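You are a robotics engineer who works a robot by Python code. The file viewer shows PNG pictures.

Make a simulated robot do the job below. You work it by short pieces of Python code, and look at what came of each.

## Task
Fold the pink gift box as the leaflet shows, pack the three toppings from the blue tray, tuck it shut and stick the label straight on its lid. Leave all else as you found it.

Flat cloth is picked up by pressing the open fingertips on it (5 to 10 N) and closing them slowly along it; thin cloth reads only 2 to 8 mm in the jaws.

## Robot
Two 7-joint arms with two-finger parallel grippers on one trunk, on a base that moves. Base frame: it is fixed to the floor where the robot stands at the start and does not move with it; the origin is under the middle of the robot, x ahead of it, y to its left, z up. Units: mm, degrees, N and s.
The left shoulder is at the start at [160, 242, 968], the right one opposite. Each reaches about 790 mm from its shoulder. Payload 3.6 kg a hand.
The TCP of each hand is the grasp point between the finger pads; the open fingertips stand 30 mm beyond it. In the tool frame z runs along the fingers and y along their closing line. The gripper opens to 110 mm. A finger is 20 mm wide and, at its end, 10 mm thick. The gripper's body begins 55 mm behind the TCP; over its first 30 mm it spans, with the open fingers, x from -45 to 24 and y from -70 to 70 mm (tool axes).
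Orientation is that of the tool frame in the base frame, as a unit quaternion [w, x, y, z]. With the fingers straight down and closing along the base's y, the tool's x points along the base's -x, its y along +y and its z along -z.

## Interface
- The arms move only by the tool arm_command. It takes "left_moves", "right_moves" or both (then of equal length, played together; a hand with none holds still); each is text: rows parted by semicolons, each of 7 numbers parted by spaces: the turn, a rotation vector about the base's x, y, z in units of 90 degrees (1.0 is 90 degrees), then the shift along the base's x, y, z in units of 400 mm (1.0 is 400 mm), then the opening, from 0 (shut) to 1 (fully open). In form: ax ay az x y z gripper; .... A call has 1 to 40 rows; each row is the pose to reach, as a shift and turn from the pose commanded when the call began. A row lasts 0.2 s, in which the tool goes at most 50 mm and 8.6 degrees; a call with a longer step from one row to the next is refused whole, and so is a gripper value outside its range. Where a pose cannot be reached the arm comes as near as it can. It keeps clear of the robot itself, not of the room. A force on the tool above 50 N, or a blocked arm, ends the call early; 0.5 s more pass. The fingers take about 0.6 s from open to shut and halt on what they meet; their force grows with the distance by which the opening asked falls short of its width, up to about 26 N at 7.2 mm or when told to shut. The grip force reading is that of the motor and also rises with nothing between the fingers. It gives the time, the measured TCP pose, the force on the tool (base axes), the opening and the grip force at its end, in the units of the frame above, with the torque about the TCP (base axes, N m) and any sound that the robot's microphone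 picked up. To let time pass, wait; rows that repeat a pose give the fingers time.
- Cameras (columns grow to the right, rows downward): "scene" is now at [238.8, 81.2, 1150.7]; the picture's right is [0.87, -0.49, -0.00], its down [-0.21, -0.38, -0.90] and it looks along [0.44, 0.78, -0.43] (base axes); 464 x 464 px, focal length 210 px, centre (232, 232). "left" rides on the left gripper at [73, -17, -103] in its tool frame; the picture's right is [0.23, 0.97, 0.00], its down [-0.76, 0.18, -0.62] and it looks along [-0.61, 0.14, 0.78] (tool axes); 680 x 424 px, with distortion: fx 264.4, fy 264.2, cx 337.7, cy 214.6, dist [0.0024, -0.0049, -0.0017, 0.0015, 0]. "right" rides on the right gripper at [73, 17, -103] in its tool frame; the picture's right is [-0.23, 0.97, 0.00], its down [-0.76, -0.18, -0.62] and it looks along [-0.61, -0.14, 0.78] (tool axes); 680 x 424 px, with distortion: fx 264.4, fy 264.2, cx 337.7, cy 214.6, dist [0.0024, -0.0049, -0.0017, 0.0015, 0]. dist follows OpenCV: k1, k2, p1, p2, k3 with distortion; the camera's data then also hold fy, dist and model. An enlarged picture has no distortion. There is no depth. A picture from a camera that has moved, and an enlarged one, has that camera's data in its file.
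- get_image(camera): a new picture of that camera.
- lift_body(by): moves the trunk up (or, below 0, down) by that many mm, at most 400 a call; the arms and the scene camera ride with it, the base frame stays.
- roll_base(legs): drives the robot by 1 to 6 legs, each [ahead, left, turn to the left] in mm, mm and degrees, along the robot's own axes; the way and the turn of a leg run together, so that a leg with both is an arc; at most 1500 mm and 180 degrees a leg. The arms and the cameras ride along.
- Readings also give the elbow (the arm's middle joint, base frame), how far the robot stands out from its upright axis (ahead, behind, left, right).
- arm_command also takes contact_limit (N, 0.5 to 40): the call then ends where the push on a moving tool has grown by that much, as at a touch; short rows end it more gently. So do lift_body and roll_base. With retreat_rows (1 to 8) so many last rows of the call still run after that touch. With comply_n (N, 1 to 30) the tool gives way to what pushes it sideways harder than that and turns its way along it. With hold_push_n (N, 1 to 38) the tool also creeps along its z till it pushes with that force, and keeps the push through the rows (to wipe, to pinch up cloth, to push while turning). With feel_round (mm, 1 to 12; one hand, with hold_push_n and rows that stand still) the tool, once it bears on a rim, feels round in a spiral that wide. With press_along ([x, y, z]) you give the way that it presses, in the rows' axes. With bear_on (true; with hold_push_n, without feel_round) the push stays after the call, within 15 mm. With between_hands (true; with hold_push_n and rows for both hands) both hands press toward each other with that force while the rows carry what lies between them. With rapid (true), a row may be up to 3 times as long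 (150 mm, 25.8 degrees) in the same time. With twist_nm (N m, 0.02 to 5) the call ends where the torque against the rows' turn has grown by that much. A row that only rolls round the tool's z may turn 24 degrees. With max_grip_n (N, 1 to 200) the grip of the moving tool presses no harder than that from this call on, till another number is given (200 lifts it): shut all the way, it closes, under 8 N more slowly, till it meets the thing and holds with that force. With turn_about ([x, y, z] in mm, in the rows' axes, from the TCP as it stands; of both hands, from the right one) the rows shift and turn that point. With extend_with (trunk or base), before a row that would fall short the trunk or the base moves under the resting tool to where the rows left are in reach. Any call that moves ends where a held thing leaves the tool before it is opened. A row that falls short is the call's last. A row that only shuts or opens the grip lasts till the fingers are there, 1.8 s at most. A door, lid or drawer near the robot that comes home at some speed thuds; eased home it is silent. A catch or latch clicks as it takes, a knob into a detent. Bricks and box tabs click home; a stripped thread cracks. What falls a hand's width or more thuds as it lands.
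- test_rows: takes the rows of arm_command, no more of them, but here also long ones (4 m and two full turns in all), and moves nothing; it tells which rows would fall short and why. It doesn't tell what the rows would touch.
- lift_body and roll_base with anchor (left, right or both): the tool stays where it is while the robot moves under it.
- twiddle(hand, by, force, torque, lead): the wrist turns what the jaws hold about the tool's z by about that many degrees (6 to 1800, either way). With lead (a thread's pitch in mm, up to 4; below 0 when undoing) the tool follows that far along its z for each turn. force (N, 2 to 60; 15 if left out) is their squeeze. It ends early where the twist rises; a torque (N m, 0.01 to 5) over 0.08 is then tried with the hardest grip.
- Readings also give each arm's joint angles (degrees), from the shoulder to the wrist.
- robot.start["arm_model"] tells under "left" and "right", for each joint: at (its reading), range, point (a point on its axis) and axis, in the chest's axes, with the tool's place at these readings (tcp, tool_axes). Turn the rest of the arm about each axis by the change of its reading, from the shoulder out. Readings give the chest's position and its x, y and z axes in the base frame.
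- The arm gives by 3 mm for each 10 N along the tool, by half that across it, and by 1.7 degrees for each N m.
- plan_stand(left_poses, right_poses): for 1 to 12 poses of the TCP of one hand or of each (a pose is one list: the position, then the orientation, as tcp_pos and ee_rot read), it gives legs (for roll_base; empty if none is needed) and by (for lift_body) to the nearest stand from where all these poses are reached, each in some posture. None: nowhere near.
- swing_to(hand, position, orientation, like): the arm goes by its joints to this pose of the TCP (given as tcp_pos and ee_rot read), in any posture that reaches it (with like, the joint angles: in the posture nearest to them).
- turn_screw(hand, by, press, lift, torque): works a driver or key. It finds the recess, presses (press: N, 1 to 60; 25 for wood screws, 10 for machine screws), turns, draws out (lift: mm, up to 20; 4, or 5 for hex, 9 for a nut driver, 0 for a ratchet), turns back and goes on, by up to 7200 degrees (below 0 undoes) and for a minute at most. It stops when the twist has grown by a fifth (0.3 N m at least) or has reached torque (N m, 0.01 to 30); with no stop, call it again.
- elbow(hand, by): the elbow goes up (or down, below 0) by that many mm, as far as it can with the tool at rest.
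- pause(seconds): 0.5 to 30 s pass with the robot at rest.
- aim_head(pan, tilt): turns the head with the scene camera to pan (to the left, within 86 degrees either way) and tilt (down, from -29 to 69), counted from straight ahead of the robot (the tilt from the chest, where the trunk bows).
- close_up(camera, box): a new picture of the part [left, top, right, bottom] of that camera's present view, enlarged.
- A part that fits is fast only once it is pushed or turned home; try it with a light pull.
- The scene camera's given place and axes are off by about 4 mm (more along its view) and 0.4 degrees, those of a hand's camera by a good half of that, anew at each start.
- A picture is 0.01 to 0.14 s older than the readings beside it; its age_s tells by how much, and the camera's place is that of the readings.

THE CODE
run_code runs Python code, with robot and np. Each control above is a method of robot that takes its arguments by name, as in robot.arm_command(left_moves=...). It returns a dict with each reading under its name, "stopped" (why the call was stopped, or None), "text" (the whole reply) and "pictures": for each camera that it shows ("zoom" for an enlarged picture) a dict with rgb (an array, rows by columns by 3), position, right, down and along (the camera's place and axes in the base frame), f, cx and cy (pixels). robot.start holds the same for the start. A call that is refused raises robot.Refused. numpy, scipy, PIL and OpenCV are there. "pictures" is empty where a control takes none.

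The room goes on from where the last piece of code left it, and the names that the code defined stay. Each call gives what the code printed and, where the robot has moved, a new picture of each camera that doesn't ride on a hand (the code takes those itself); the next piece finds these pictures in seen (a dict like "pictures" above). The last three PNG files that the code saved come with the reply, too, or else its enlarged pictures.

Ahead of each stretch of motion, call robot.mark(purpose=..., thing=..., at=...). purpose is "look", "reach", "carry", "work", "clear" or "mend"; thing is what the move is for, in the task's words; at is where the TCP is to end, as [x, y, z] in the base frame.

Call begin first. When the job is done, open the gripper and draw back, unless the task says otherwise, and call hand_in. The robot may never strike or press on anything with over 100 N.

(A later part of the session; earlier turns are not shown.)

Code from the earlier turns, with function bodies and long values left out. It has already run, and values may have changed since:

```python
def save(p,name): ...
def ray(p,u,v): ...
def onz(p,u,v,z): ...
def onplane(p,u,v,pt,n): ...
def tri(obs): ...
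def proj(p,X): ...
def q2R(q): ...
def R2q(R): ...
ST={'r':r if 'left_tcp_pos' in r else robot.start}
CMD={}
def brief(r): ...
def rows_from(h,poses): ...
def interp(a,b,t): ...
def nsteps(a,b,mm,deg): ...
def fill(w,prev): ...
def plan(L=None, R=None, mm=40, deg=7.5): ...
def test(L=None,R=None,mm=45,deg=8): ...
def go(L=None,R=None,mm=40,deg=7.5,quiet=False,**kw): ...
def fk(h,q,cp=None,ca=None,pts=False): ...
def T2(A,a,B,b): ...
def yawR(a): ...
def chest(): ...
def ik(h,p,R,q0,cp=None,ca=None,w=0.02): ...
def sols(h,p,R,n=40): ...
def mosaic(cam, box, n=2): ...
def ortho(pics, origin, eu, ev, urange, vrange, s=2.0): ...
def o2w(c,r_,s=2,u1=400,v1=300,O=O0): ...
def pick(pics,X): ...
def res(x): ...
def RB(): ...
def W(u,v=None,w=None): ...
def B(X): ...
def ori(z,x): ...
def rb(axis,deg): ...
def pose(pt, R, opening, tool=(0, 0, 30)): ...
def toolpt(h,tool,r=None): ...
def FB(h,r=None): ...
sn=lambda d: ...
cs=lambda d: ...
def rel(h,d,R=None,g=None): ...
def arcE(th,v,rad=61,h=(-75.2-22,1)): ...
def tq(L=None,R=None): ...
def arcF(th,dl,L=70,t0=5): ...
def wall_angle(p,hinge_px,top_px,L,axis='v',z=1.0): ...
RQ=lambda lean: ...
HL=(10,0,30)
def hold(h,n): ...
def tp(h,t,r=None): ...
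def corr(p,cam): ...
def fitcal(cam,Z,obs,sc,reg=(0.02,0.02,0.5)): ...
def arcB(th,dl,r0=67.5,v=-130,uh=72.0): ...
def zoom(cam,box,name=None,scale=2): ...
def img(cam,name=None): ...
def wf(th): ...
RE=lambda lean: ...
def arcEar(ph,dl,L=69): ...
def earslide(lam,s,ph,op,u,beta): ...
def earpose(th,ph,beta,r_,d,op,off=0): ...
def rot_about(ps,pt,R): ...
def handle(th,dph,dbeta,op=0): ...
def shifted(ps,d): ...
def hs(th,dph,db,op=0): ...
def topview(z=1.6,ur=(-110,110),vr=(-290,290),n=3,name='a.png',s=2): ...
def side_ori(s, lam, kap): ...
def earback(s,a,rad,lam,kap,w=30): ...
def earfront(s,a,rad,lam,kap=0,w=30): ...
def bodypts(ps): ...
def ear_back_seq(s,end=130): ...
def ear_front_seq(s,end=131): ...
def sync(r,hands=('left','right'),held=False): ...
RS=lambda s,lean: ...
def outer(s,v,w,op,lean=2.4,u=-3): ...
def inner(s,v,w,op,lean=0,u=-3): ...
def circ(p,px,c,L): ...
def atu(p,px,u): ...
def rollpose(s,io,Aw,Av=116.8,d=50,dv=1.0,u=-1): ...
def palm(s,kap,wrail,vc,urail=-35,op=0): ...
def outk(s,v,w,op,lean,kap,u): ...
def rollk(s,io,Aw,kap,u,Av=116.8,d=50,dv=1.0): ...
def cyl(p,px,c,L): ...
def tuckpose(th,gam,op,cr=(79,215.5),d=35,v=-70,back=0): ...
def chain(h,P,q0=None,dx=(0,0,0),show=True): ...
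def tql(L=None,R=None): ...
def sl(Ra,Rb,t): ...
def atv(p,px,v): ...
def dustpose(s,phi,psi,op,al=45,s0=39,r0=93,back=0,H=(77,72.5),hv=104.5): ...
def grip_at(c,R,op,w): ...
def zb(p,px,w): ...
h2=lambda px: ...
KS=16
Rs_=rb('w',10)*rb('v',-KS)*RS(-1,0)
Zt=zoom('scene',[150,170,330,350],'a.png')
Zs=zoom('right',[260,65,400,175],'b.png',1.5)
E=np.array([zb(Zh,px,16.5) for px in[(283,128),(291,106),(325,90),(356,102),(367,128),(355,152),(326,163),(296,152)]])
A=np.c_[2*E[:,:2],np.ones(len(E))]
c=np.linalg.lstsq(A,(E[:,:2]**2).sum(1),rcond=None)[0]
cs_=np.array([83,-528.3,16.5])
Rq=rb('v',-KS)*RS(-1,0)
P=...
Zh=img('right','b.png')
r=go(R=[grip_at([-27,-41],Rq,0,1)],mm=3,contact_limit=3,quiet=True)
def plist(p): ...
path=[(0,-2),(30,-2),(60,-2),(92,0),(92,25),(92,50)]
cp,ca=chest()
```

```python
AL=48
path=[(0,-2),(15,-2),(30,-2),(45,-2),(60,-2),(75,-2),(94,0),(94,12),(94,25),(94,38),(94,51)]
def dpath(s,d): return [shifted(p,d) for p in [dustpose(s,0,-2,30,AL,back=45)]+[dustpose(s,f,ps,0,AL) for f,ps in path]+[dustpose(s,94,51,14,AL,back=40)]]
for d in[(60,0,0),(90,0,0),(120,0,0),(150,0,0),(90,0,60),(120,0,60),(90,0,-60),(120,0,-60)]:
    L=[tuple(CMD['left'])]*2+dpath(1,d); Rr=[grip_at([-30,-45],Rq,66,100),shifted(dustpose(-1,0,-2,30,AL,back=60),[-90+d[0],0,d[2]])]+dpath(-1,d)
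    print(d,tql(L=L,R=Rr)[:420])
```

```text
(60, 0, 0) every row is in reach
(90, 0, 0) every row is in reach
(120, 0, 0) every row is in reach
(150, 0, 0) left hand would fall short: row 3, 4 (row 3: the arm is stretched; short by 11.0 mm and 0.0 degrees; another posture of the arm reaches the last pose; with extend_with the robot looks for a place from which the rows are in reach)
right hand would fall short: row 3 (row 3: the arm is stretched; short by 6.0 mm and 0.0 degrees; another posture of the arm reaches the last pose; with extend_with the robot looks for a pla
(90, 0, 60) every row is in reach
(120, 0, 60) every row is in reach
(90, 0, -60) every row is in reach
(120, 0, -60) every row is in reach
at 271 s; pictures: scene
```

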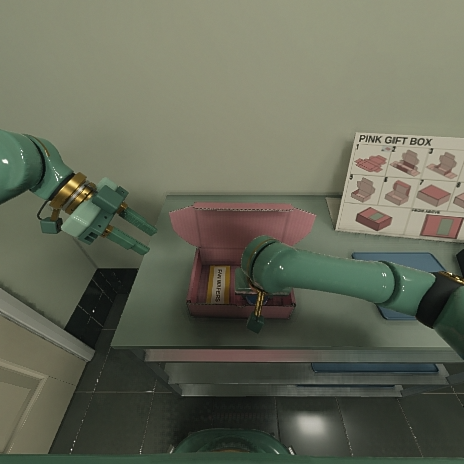

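```python
c0=B(CMD['right'][0]+CMD['right'][1].apply((7,0,30)))
Rr=side_ori(-1,40,0)
robot.mark(purpose='clear',thing='sprinkles',at=list(grip_at([-32,-48],Rq,66,90)[0]))
r=go(R=[grip_at(c0,Rq,66,c0[2]),(None,),grip_at([-29,-42],Rq,66,40),grip_at([-32,-48],Rq,66,90)],mm=32,quiet=True); print(r['stopped'])
robot.mark(purpose='reach',thing='dust flaps of the pink gift box',at=list(dustpose(-1,0,-2,30,AL)[0]))
P=[pose([-26,-120,135],sl(Rq,Rr,0.5),50,HL),pose([-10,-195,175],Rr,40,HL)]
print(tq(R=P))
r=go(R=P,quiet=True); print(r['stopped'])
r=robot.roll_base(legs=[[-90,0,0]],anchor='both'); ST['r']=r; brief(r); sync(r)
print([l for l in r['text'].split('\n') if l.startswith('robot x')])
Zt=zoom('scene',[160,160,320,320],'a.png')
```

```text
None
every row is in reach
None
t=278.3 stopped=None
 left p=[535.9, 878.1, 1024.5] z=[0.05, -0.64, -0.77] y=[1.0, 0.06, 0.01] F=[-0.2, 0.7, -1.0] T=[0.0, 0.0, -0.03] open=40.5 grip=0.0
 right p=[562.1, 466.9, 1025.4] z=[-0.05, 0.64, -0.76] y=[-1.0, -0.07, 0.0] F=[0.0, 0.4, 0.4] T=[0.01, 0.03, 0.02] open=40.7 grip=0.0
['robot x, y, heading: [19.0, 642.8, 5.6]']
at 278 s; pictures: scene, a.png
```

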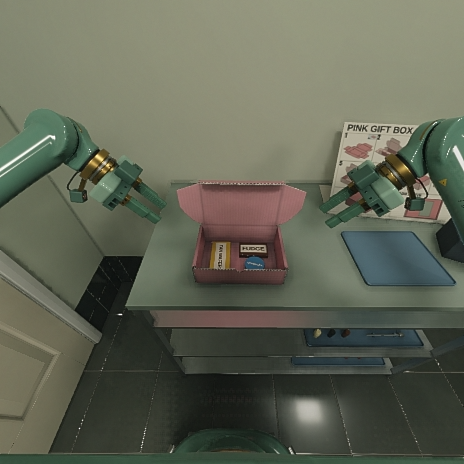

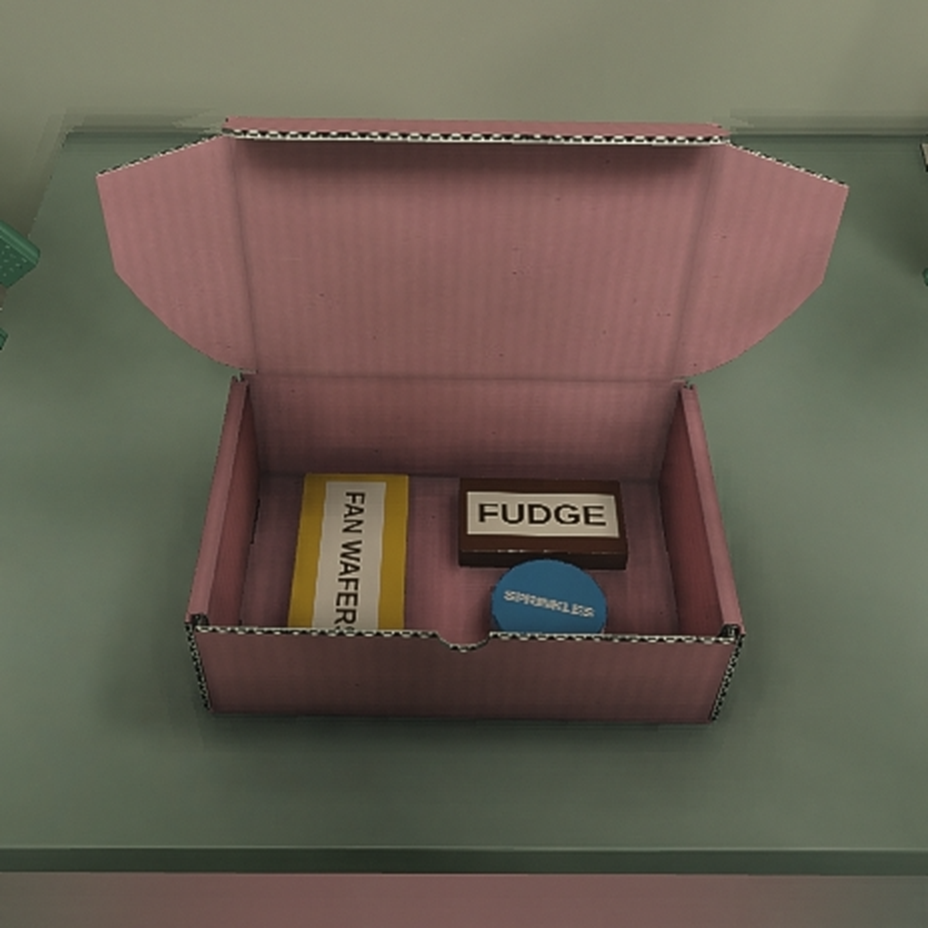

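```python
print('front bottom',zb(Zt,h2((211,711)),-0.5),zb(Zt,h2((712,723)),-0.5))
print('wall tops outer L',zb(Zt,h2((184,625)),72),zb(Zt,h2((232,379)),72),' R',zb(Zt,h2((746,636)),72),zb(Zt,h2((694,388)),72))
print('flaps',[atu(Zt,h2(px),80).round(1) for px in[(96,176),(849,187),(113,268),(826,279)]])
PP={}
for h,s in(('left',1),('right',-1)):
    pre=dustpose(s,0,-2,34,AL,back=48)
    PP[h]=[pose([35,s*190,198],pre[1],36),pre]
print(tq(L=PP['left'],R=PP['right']))
r=go(L=PP['left'],R=PP['right'],mm=35)
ZL=img('left','b.png'); ZR=img('right','c.png')
Zt=zoom('scene',[140,140,340,340],'a.png')
```

```text
front bottom [-71.6 113.4  -0.5] [ -72.5 -115.2   -0.5]
wall tops outer L [-75.4 115.3  72. ] [ 73.3 114.9  72. ]  R [ -75.5 -116.4   72. ] [  72.1 -115.3   72. ]
flaps [array([ 80. , 163.1, 186.7]), array([  80. , -165.1,  186.1]), array([ 80. , 164.7, 135.9]), array([  80. , -167.2,  135.4])]
every row is in reach
t=279.7 stopped=None
 left p=[621.9, 876.1, 1045.7] z=[0.02, -0.67, -0.74] y=[1.0, 0.08, -0.04] F=[-1.8, 0.3, 0.5] T=[0.04, -0.04, -0.01] open=33.5 grip=0.1
 right p=[652.3, 486.0, 1044.1] z=[-0.08, 0.67, -0.74] y=[-1.0, -0.08, 0.03] F=[-0.5, -0.3, 0.1] T=[0.03, 0.0, 0.01] open=33.8 grip=0.0
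  >left joints allow a turn about the tool's z of: [170.0, -210.0]
  >right joints allow a turn about the tool's z of: [210.0, -180.0]
at 280 s; pictures: scene, b.png, c.png, a.png
```

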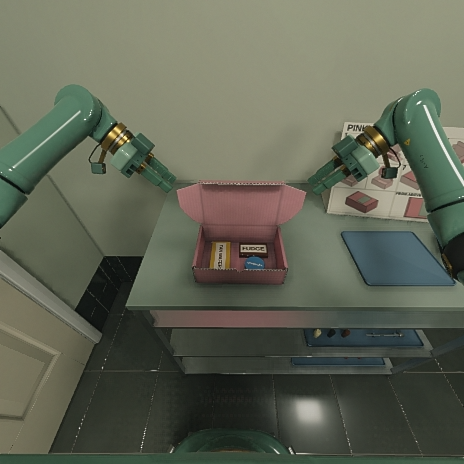

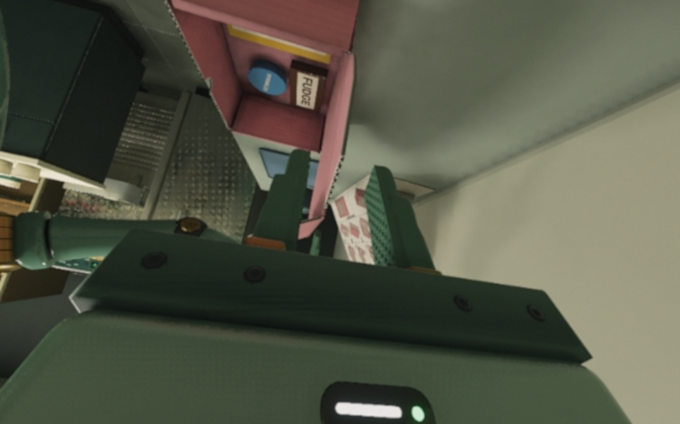

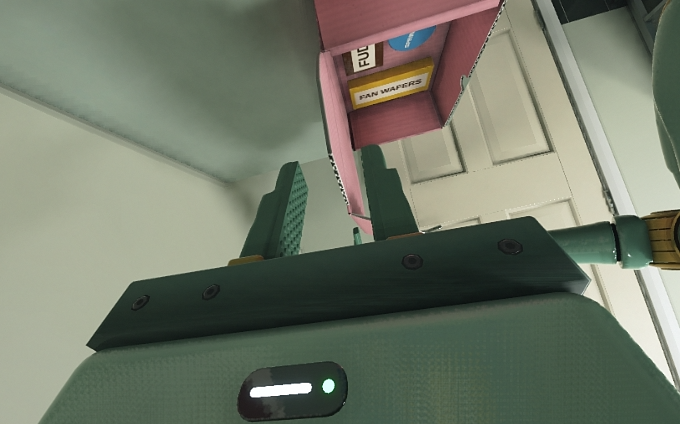

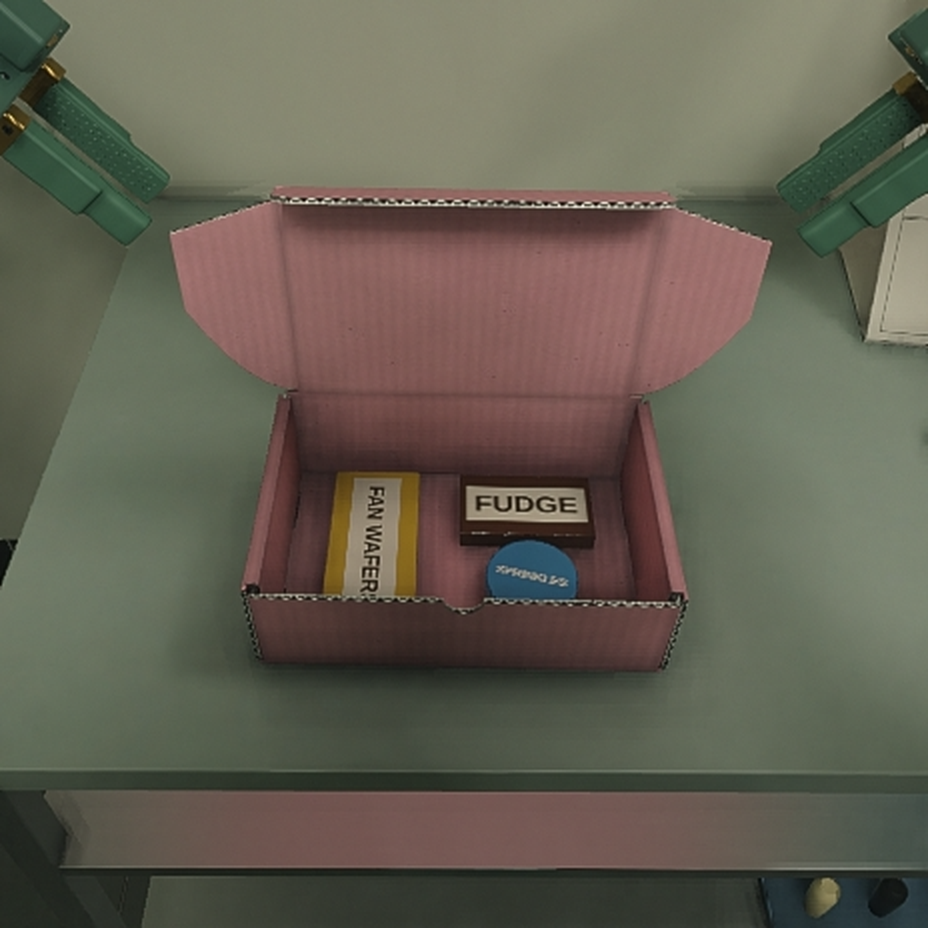

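```python
print('R',[atv(ZR,px,-164.5).round(1) for px in[(330,155),(319,78)]],'tip',toolpt('right',(0,0,30)))
print('L',[atv(ZL,px,164.5).round(1) for px in[(343,157),(354,77)]],'tip',toolpt('left',(0,0,30)))
for p,a,b in[(ZR,(330,155),(771,242)),(ZR,(319,78),(752,318)),(ZL,(343,157),(171,233)),(ZL,(354,77),(185,308))]:
    X,e=tri([(p,*a),(Zt,*h2(b))]); print(B(X).round(1),e)
print([B(CMD[h][0]+CMD[h][1].apply((0,0,30))).round(1) for h in('right','left')])
# fingertip corners seen by the scene camera against the readings
for h,s in(('left',1),('right',-1)):
    r=ST['r']; Rr=q2R(r[h+'_ee_rot']); p=np.array(r[h+'_tcp_pos'])
    print(h,[(proj(Zt,p+Rr.apply((x,y,30)))*2).round().tolist() for x in(-10,10) for y in(-27,-17,17,27)])
Za_=zoom('scene',[155,170,205,220],'a.png'); Zb_=zoom('scene',[280,170,330,220],'b.png')
```

```text
R [array([  83.3, -164.5,  190.7]), array([  80.7, -164.5,  137.6])] tip [  80.5 -174.2  200.9]
L [array([ 80.1, 164.5, 186.5]), array([ 76.7, 164.5, 130.4])] tip [ 80.1 177.  202.4]
[  81.8 -164.1  188.2] [2.6, 2.6]
[  79.5 -165.2  136.5] [1.8, 1.8]
[ 80.6 162.8 186.2] [0.5, 0.5]
[ 78.4 165.1 133.5] [2.8, 2.8]
[array([  81.5, -175.6,  201.1]), array([ 81.5, 175.6, 201.1])]
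left [[138.0, 224.0], [143.0, 214.0], [157.0, 182.0], [161.0, 173.0], [115.0, 246.0], [120.0, 236.0], [135.0, 203.0], [139.0, 194.0]]
right [[773.0, 182.0], [777.0, 191.0], [793.0, 225.0], [798.0, 235.0], [793.0, 204.0], [798.0, 213.0], [815.0, 247.0], [820.0, 258.0]]
at 280 s; pictures: a.png, b.png
```

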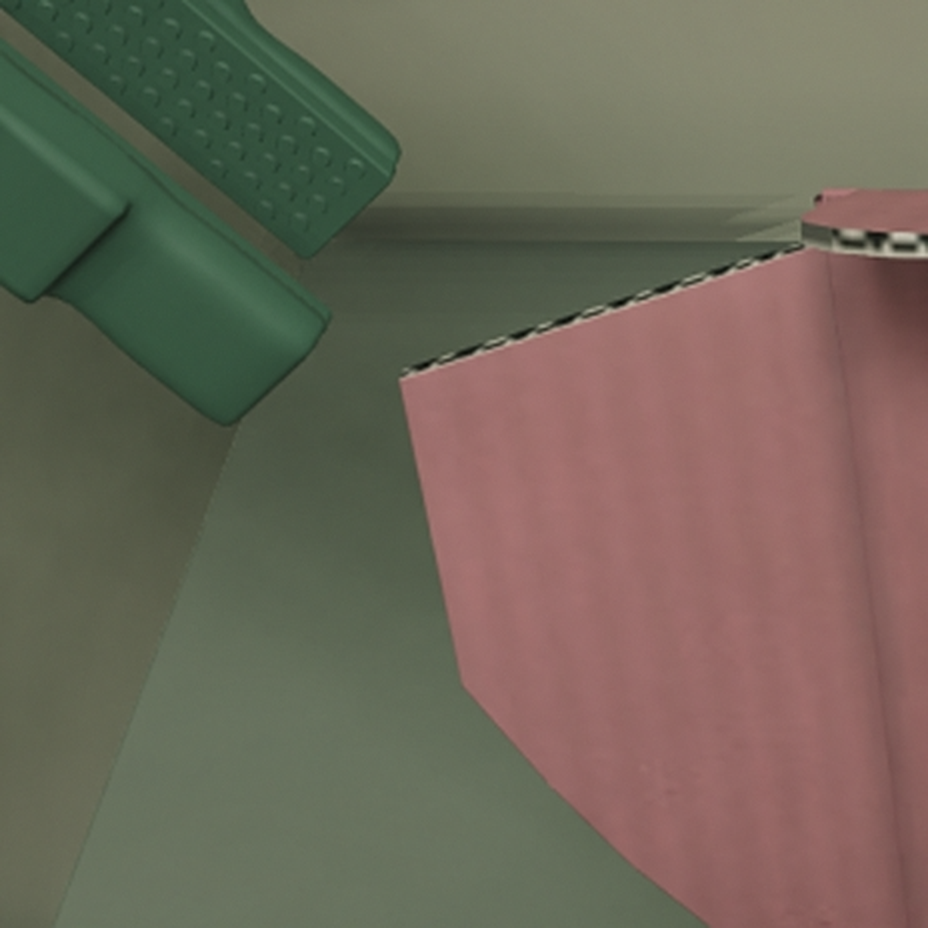

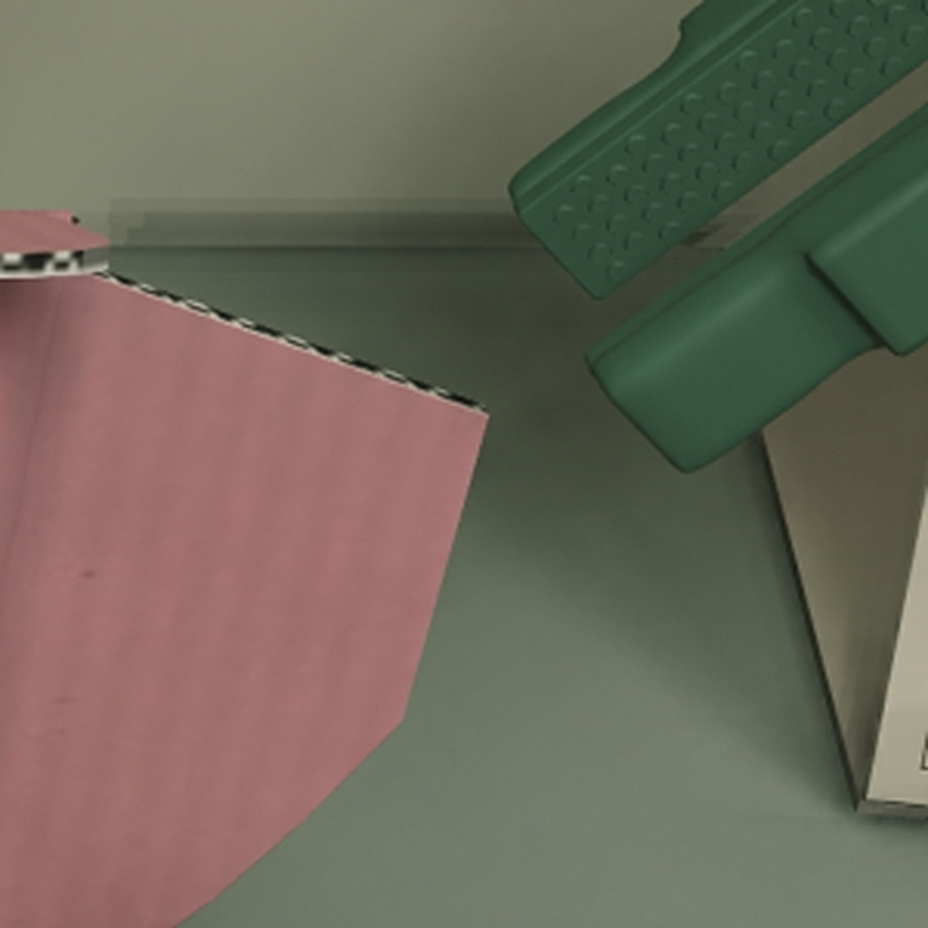

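```python
OFF={1:[0,1.0,0],-1:[0,-0.7,0]}
def dp(s,f,ps,op,back=0): return shifted(dustpose(s,f,ps,op,AL,back=back,H=(76.3,72.5)),OFF[s])
r=go(L=[dp(1,0,-2,26,20),dp(1,0,-2,16)],R=[dp(-1,0,-2,26,20),dp(-1,0,-2,16)],mm=26,quiet=True); print(r['stopped'],FB('left'),FB('right'))
r=go(L=[dp(1,0,-2,0),(None,)],R=[dp(-1,0,-2,0),(None,)],max_grip_n=14,quiet=True); print(r['stopped'],r['left_opening'],r['right_opening'],r['left_gripper_force'],r['right_gripper_force'],FB('left'),FB('right'))
fs=np.linspace(0,93,15)[1:]
L=[dp(1,f,-2+f/93*2,0) for f in fs]; Rr=[dp(-1,f,-2+f/93*2,0) for f in fs]
print(tq(L=L,R=Rr))
robot.mark(purpose='work',thing='dust flaps of the pink gift box',at=list(Rr[-1][0]))
r=go(L=L,R=Rr); print(FB('left'),FB('right'))
ZL=img('left','b.png'); ZR=img('right','c.png')
Zt=zoom('scene',[160,160,320,320],'a.png')
```

```text
None [ 0.5  0.6 -1. ] [-0.7 -0.4 -0.2]
None 2.5 2.7 13.7 13.4 [0.5 0.8 1.8] [-0.3  0.4  0. ]
every row is in reach
  !! left is 4.4 off its aim
t=286.6 stopped=None
 left p=[563.2, 777.1, 1012.4] z=[0.67, 0.09, -0.74] y=[-0.13, 0.99, -0.0] F=[0.5, -1.0, 4.7] T=[-0.08, -0.02, -0.18] open=2.8 grip=14.1
 right p=[580.6, 573.0, 1009.2] z=[0.67, 0.02, -0.74] y=[-0.03, 1.0, -0.0] F=[-0.6, 1.3, -0.4] T=[0.05, -0.08, 0.21] open=2.7 grip=13.7
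  >left joints allow a turn about the tool's z of: [290.0, -50.0]
  >right joints allow a turn about the tool's z of: [110.0, -290.0]
[ 0.4 -1.   4.7] [-0.5  1.3 -0.4]
at 287 s; pictures: scene, b.png, c.png, a.png
```

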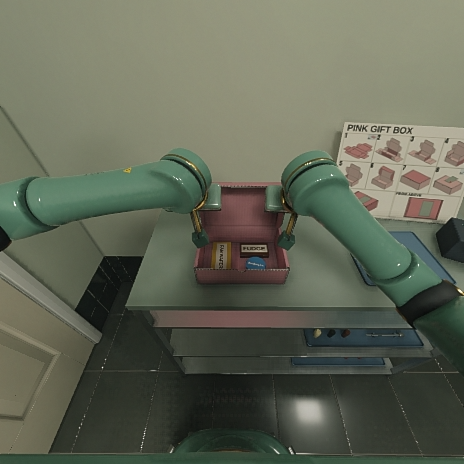

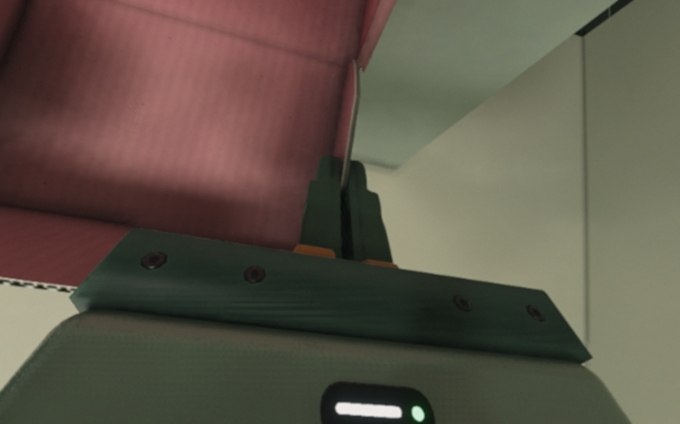

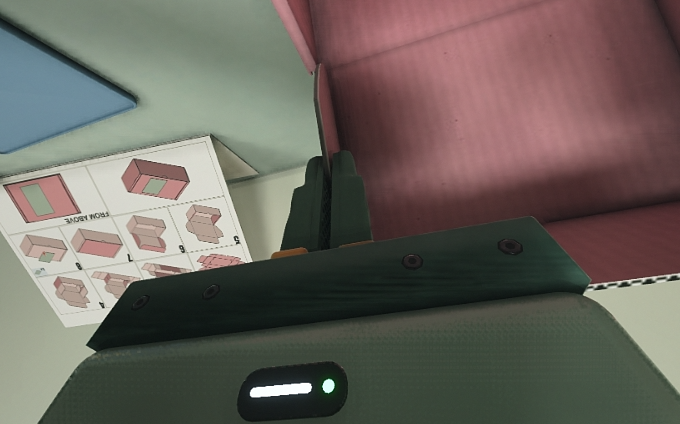

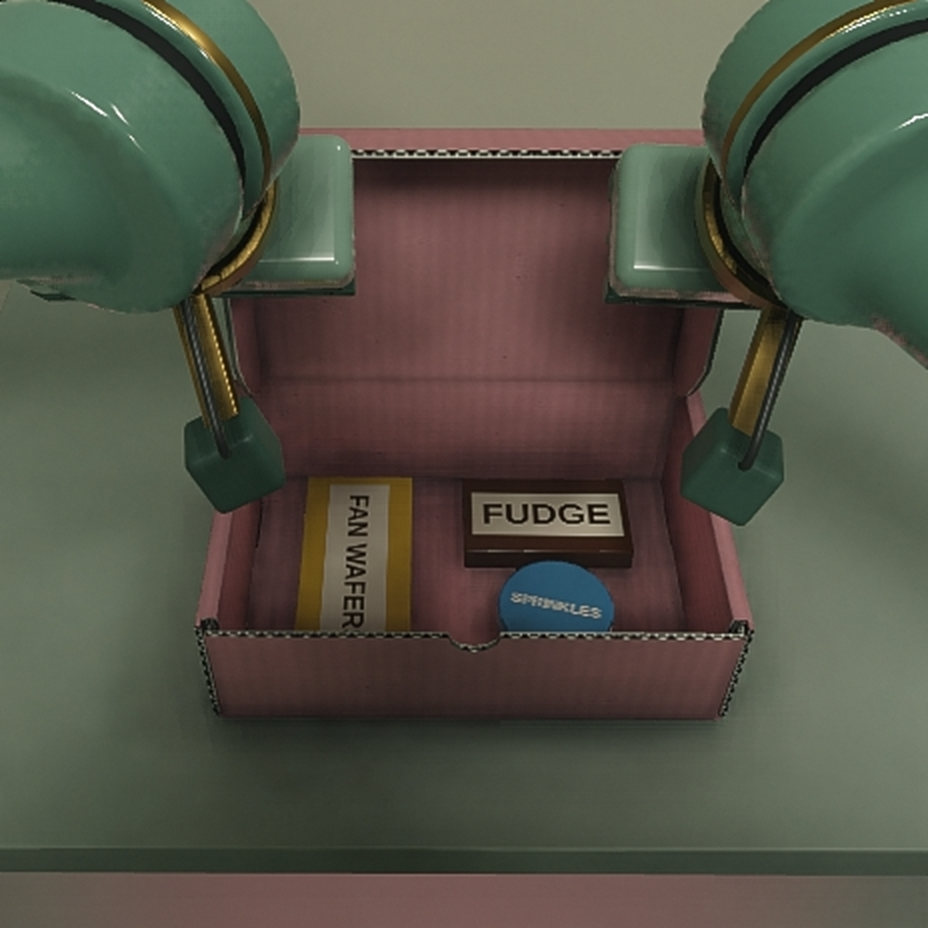

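```python
print('front bottom',zb(Zt,h2((219,715)),-0.5),zb(Zt,h2((720,718)),-0.5))
ps=np.linspace(0,28,6)[1:]
OFF={1:[-0.5,0.5,0.8],-1:[0,-0.7,0]}
L=[dp(1,95,p,0) for p in ps]; Rr=[dp(-1,93,p,0) for p in ps]
print(tq(L=L+[dp(1,95,51,0)],R=Rr+[dp(-1,93,51,0)]))
robot.mark(purpose='work',thing='lid of the pink gift box',at=list(dp(-1,93,51,0)[0]))
r=go(L=L,R=Rr); print(FB('left'),FB('right'))
ZL=zoom('left',[240,0,480,150],'b.png',1.5); ZR=zoom('right',[200,0,440,150],'c.png',1.5)
Zt=zoom('scene',[160,160,320,320],'a.png')
```

```text
front bottom [-73.6 109.6  -0.5] [ -69.8 -119.3   -0.5]
every row is in reach
  !! left is 5.3 off its aim
t=288.0 stopped=None
 left p=[515.6, 770.5, 972.9] z=[0.93, 0.13, -0.34] y=[-0.15, 0.99, -0.04] F=[1.4, -1.7, 1.8] T=[0.09, -0.02, -0.22] open=2.8 grip=14.2
 right p=[534.2, 568.8, 969.0] z=[0.94, 0.05, -0.34] y=[-0.04, 1.0, 0.02] F=[0.2, 1.9, -0.5] T=[0.04, 0.03, 0.22] open=2.6 grip=13.5
  >left joints allow a turn about the tool's z of: [360.0, -120.0]
  >right joints allow a turn about the tool's z of: [120.0, -350.0]
[ 1.3 -1.8  1.8] [ 0.3  1.9 -0.5]
at 288 s; pictures: scene, b.png, c.png, a.png
```

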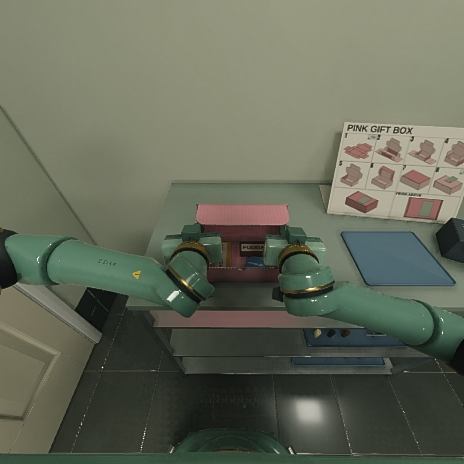

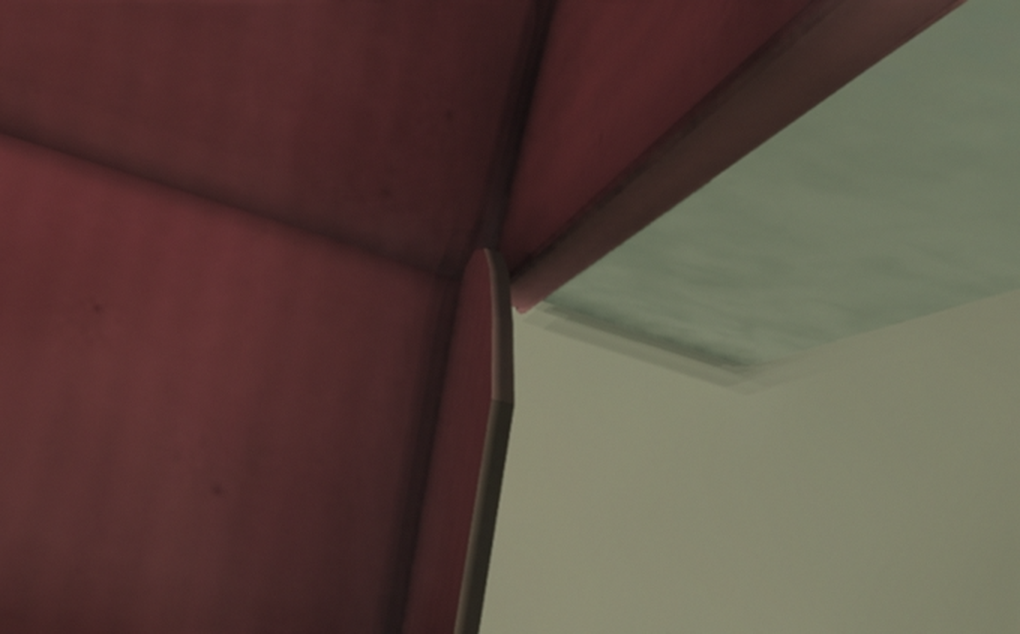

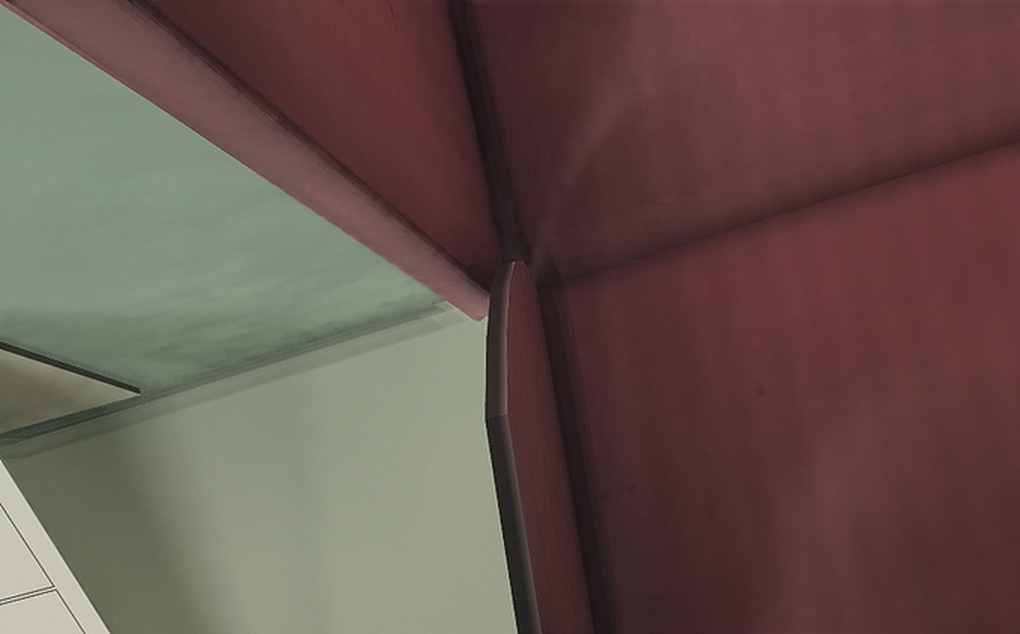

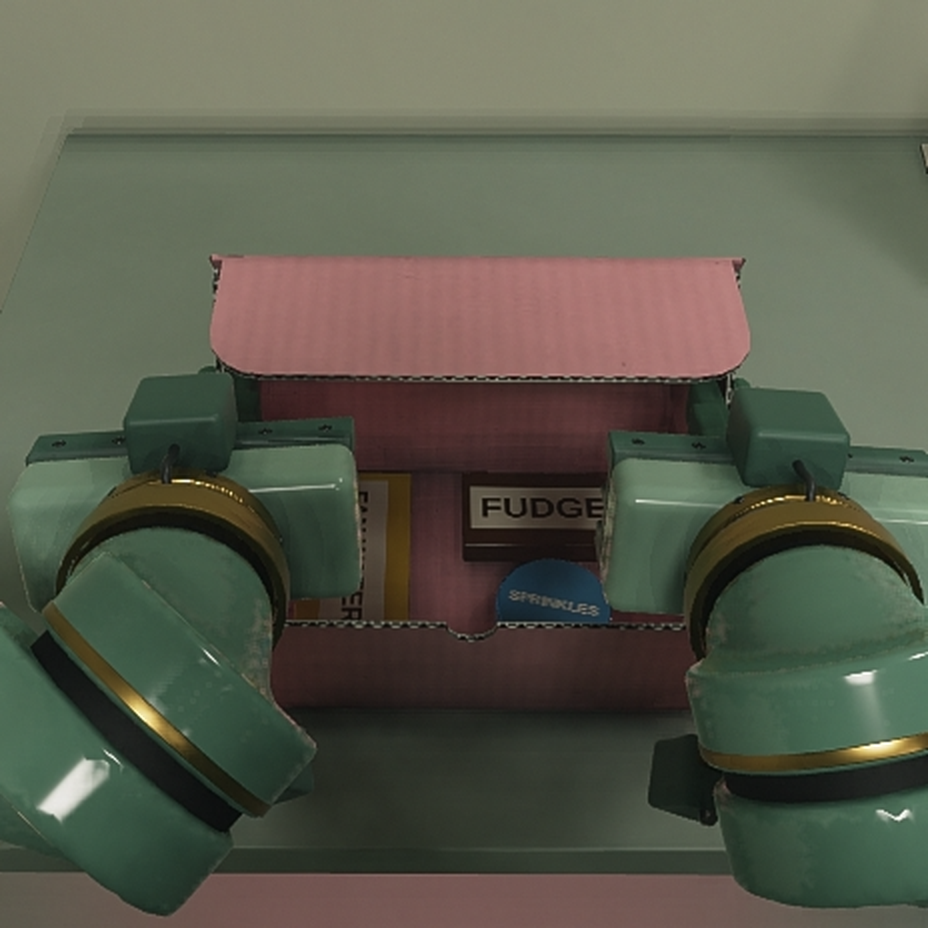

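```python
print('edge',zb(Zt,h2((300,847)),-1),zb(Zt,h2((650,848)),-1))
for s in(1,-1):
    p=dp(s,94,50,0); print([B(p[0]+p[1].apply(c)).round() for c in[(83,-17*s,-95),(99,-17*s,-115),(24,0,-55),(10,0,30)]])
ps=np.linspace(28,50,5)[1:]
L=[dp(1,95,p,0) for p in ps]; Rr=[dp(-1,93,p,0) for p in ps]
r=go(L=L,R=Rr); print(FB('left'),FB('right'))
ZL=img('left','b.png'); ZR=img('right','c.png')
Zt=zoom('scene',[160,160,320,320],'a.png')
```

```text
edge [-135.4   66.8   -1. ] [-132.5  -80.6   -1. ]
[array([-141.,   75.,   17.]), array([-161.,   73.,    1.]), array([-104.,   97.,   76.]), array([-20., 102.,  93.])]
[array([-141.,  -75.,   16.]), array([-160.,  -74.,   -0.]), array([-104.,  -97.,   76.]), array([ -20., -102.,   92.])]
t=289.3 stopped=None
 left p=[497.4, 768.6, 926.4] z=[0.99, 0.14, 0.04] y=[-0.14, 0.99, -0.07] F=[1.9, -1.0, 3.7] T=[0.14, -0.09, -0.09] open=2.5 grip=14.3
 right p=[514.5, 567.8, 923.5] z=[1.0, 0.04, 0.03] y=[-0.04, 1.0, 0.04] F=[-0.4, 2.3, -1.0] T=[-0.05, 0.0, 0.2] open=2.5 grip=13.1
  >left joints allow a turn about the tool's z of: [360.0, -100.0]
  >right joints allow a turn about the tool's z of: [110.0, -360.0]
[ 1.8 -1.1  3.7] [-0.2  2.3 -1. ]
at 289 s; pictures: scene, b.png, c.png, a.png
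```

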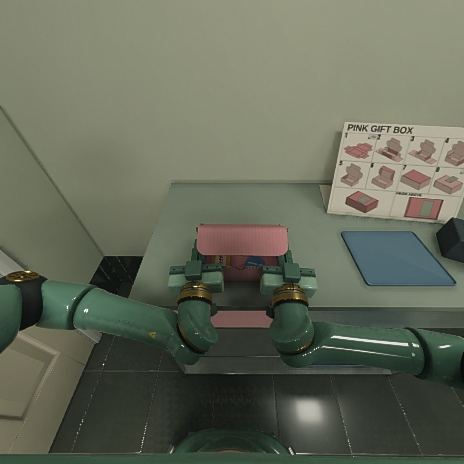

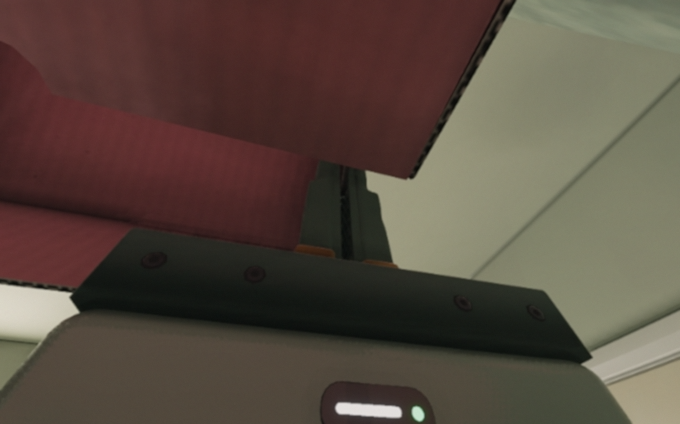

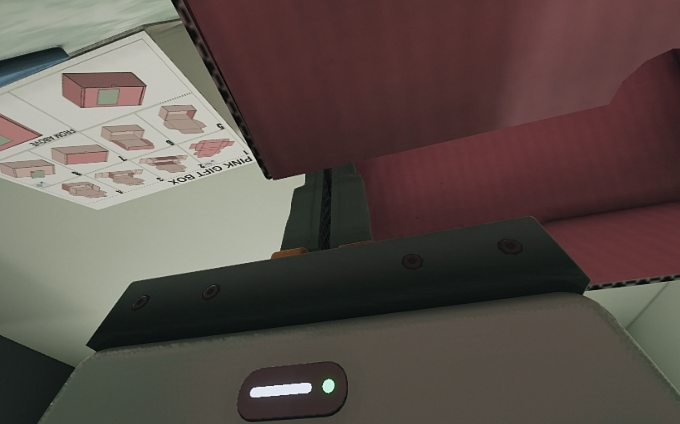

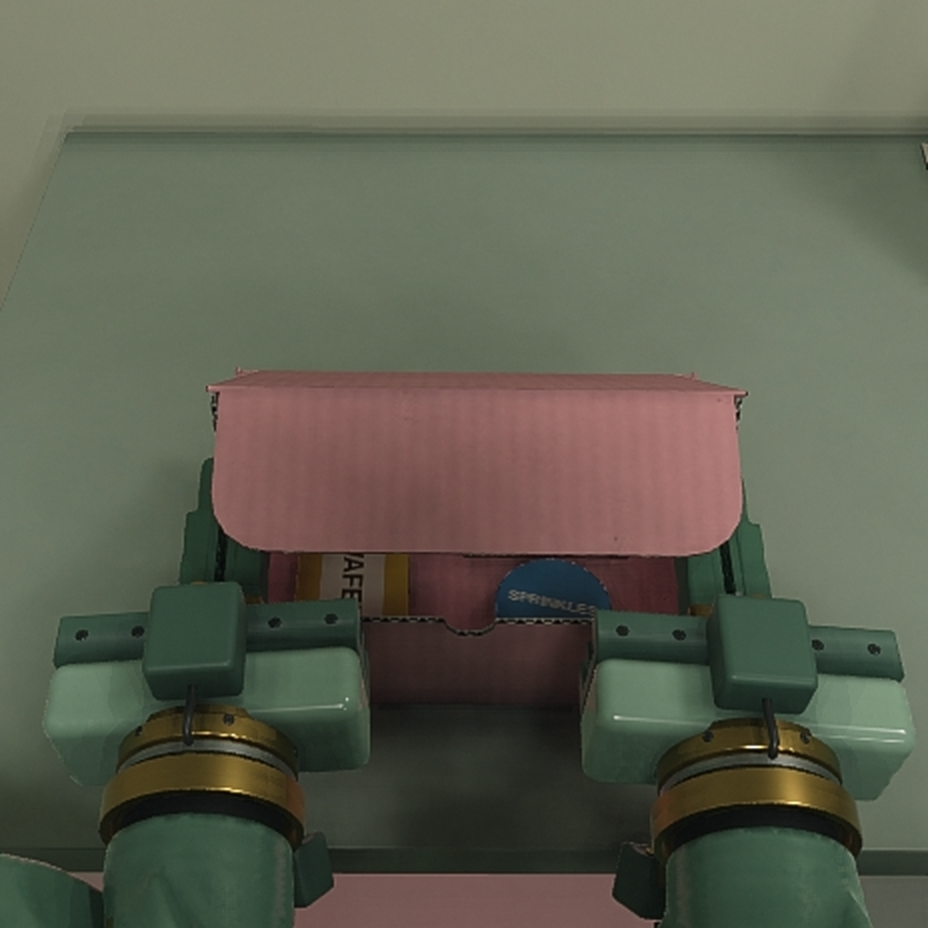

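```python
from scipy.spatial import ConvexHull
print('crease',[B(onz(Zt,*h2(px),821+165)).round(1) for px in[(207,388),(748,393)]])
print('hinge',[zb(Zt,h2(px),73) for px in[(237,371),(695,376)]])
print('front top',[zb(Zt,h2(px),71) for px in[(370,619),(445,620),(496,621),(585,621)]],'bottom',zb(Zt,h2((470,705)),-0.5))
def handpts(op):
    P=[[x,y,z] for x in(-24,0,24) for y in np.linspace(-70,70,9) for z in(-55,-85,-112)]+[[-45,y,z] for y in(-22,22) for z in(-55,-100)]
    P+=[[x,sg*(op/2+t),z] for x in(-10,10) for sg in(1,-1) for t in(0,11) for z in(30,10,-10,-30,-50)]
    P+=[[73+dx,dy,-103+dz] for dx in(-10,26) for dy in(-32,32) for dz in(-28,8)]
    P+=[[50*cs(a),50*sn(a),z] for a in range(0,360,45) for z in(-135,-190)]
    return np.array(P,float)
def boxhull(psi,th,c=(0,0)):
    cr=np.array([76-143.5*sn(psi),72.5+143.5*cs(psi)]); tp_=cr+66*np.array([-sn(psi+th),cs(psi+th)])
    V=[[u,v,w] for u in(-77,77) for v in(-116,116) for w in(0,73)]
    V2=[[76,v,72] for v in(-106,106)]+[[cr[0],v,cr[1]] for v in(-106,106)]+[[tp_[0],v,tp_[1]] for v in(-100,100)]+[[-40,v,72] for v in(-106,106)]
    return [ConvexHull(np.array(x)+[c[0],c[1],0]).equations for x in(V,V2)]
def clear(h,P,hull,show=True):
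    o=plan(**{'L' if h=='left' else 'R':P})[h]; out=[]
    for p,R,g in o:
        X=np.array([B(x) for x in p+R.apply(handpts(g*110))])
        d=min(float(np.min(np.max(X@E[:,:3].T+E[:,3],1))) for E in hull)
        db=float(np.min(np.maximum(X[:,2]+1,-134-X[:,0])))
        out.append((round(d),round(db)))
    print(h,len(o),out)
PP={}
for h,s in(('left',1),('right',-1)):
    f=95 if s==1 else 93
    a=dp(s,f,50,14,back=42); Rt=side_ori(s,30,0)
    PP[h]=[dp(s,f,50,14),shifted(a,[0,0,4]),pose([-78,s*140,118],sl(a[1],Rt,0.2),24),pose([-62,s*165,128],sl(a[1],Rt,0.6),45),pose([-30,s*150,112],Rt,66)]
    clear(h,PP[h],boxhull(48,65,(5,-3)))
print(tq(L=PP['left'],R=PP['right']))
```

```text
crease [array([-30.8, 100.8, 165. ]), array([ -28.8, -107.1,  165. ])]
hinge [array([ 77.8, 112.7,  73. ]), array([  79.4, -116.5,   73. ])]
front top [array([-70.1,  38.5,  71. ]), array([-69.9,   7.3,  71. ]), array([-69.9, -13.9,  71. ]), array([-69. , -50.9,  71. ])] bottom [-65.9  -5.3  -0.5]
left 18 [(-20, 6), (-19, 27), (-5, 48), (-2, 58), (6, 64), (19, 69), (21, 61), (23, 70), (27, 75), (31, 85), (36, 99), (40, 114), (38, 112), (37, 110), (38, 108), (39, 108), (41, 107), (38, 108)]
right 18 [(-23, 6), (-20, 27), (-4, 48), (-1, 57), (3, 63), (13, 67), (15, 59), (17, 71), (21, 74), (25, 86), (30, 100), (36, 114), (34, 112), (33, 110), (33, 108), (33, 108), (35, 107), (32, 108)]
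right hand would fall short: row 7 (row 7: joint 4 at its end (1 is at the shoulder); short by 8.0 mm and 7.0 degrees; another posture of the arm reaches the last pose; with extend_with the robot looks for a place from which the r
at 289 s; pictures: scene
```

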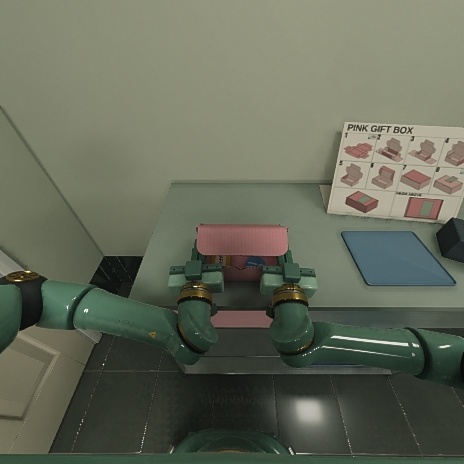

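```python
PP={}
for h,s in(('left',1),('right',-1)):
    f=95 if s==1 else 93
    a=dp(s,f,50,14,back=38); Rt=side_ori(s,30,0)
    PP[h]=[dp(s,f,50,14),(None,),shifted(a,[0,0,2]),pose([-60,s*146-3,108],sl(a[1],Rt,0.18),24),pose([-44,s*166-3,120],sl(a[1],Rt,0.55),45),pose([-24,s*150-3,114],Rt,66)]
    clear(h,PP[h],boxhull(48,65,(5,-3)))
t=tq(L=PP['left'],R=PP['right']); print(t)
if t.startswith('every'):
    robot.mark(purpose='clear',thing='dust flaps of the pink gift box',at=list(PP['right'][-1][0]))
    r=go(L=PP['left'],R=PP['right'],mm=[20,20,20,35,40,40],max_grip_n=200)
    ZL=img('left','b.png'); ZR=img('right','c.png')
    Zt=zoom('scene',[160,160,320,320],'a.png')
```

```text
left 19 [(-20, 6), (-20, 6), (-7, 44), (-6, 50), (7, 52), (20, 51), (21, 45), (22, 55), (25, 59), (28, 70), (30, 83), (33, 96), (32, 105), (32, 104), (33, 104), (33, 105), (35, 106), (36, 108), (35, 110)]
right 19 [(-23, 6), (-23, 6), (-6, 44), (-6, 48), (6, 50), (20, 50), (21, 43), (23, 56), (25, 57), (28, 70), (30, 83), (34, 97), (33, 105), (33, 104), (33, 104), (34, 105), (35, 106), (37, 108), (35, 110)]
every row is in reach
t=296.0 stopped=None
 left p=[519.3, 832.7, 963.8] z=[0.04, -0.49, -0.87] y=[1.0, 0.08, 0.0] F=[0.5, 0.1, 0.3] T=[0.02, 0.01, -0.01] open=68.5 grip=0.0
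 right p=[545.1, 503.6, 962.5] z=[-0.03, 0.5, -0.87] y=[-1.0, -0.07, -0.0] F=[0.0, 0.3, -0.4] T=[0.02, 0.03, -0.01] open=66.2 grip=0.0
  >left joints allow a turn about the tool's z of: [160.0, -230.0]
  >right joints allow a turn about the tool's z of: [230.0, -150.0]
at 296 s; pictures: scene, b.png, c.png, a.png
```

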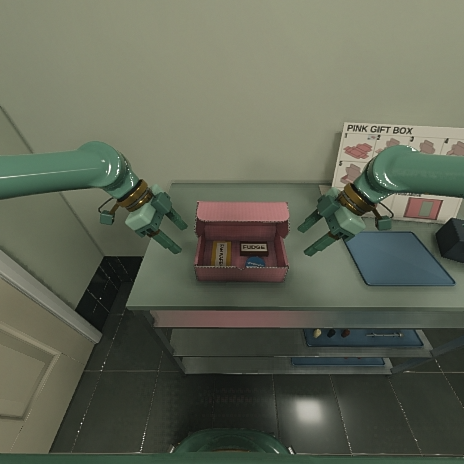

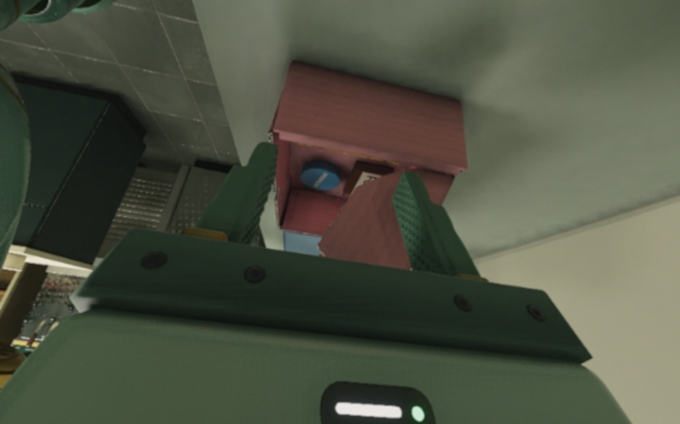

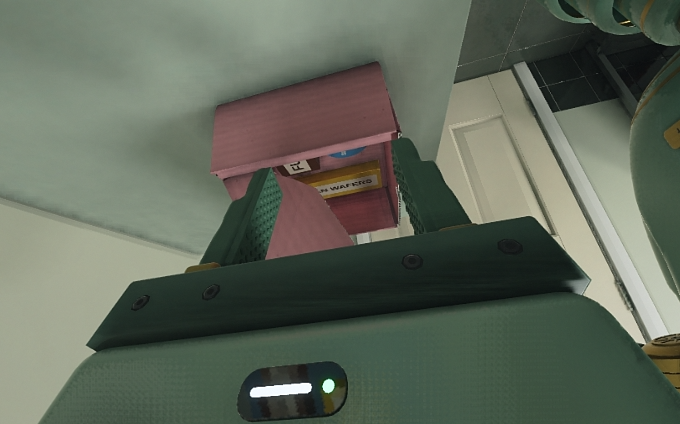

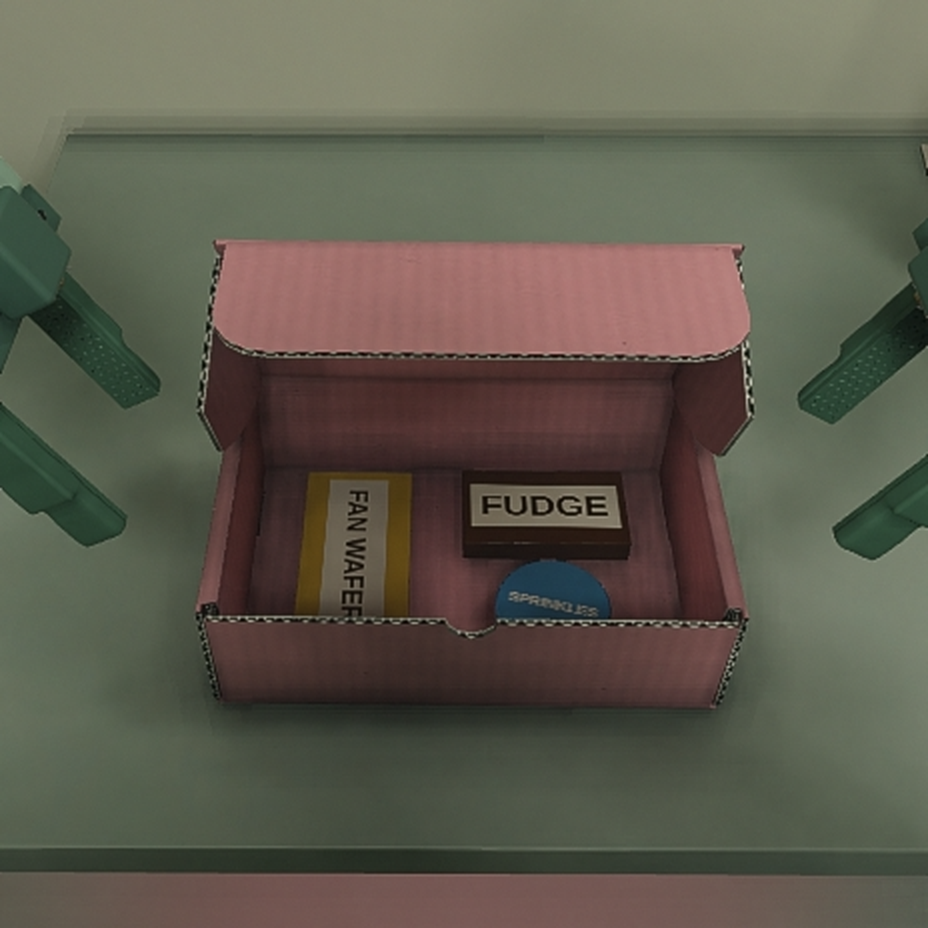

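```python
Za_=zoom('scene',[185,210,220,245],'a.png'); Zb_=zoom('scene',[262,210,297,245],'b.png')
Zc_=zoom('right',[195,130,355,230],'c.png',1.5)
print('front bottom',zb(Zt,h2((220,701)),-0.5),zb(Zt,h2((714,707)),-0.5))
print('wall tops outer L',zb(Zt,h2((196,613)),72),' R',zb(Zt,h2((749,620)),72))
print('crease',cyl(Zt,(213,240),(81,72.5),144),cyl(Zt,(745,245),(81,72.5),144))
print('R cam wall corners',zb(ZR,(217,107),-0.5),zb(ZR,(379,62),-0.5),zb(ZR,(211,172),72),zb(ZR,(400,131),72))
print('L cam wall corners',zb(ZL,(461,101),-0.5),zb(ZL,(293,62),-0.5),zb(ZL,(467,168),72),zb(ZL,(271,129),72))
```

```text
front bottom [-66.1 110.2  -0.5] [ -64.1 -117.7   -0.5]
wall tops outer L [-69.  111.5  72. ]  R [ -67.3 -119.3   72. ]
crease [[16.4, 101.2, 201.2], [222.6, 148.9, 46.5]] [[17.4, -107.2, 201.7], [222.9, -170.3, 48.1]]
R cam wall corners [  84.8 -112.3   -0.5] [ -66.6 -114.6   -0.5] [  83.3 -115.6   72. ] [ -69.6 -114.1   72. ]
L cam wall corners [ 79.2 116.1  -0.5] [-71.5 111.7  -0.5] [ 77.3 119.   72. ] [-74.8 114.1  72. ]
at 296 s; pictures: a.png, b.png, c.png
```

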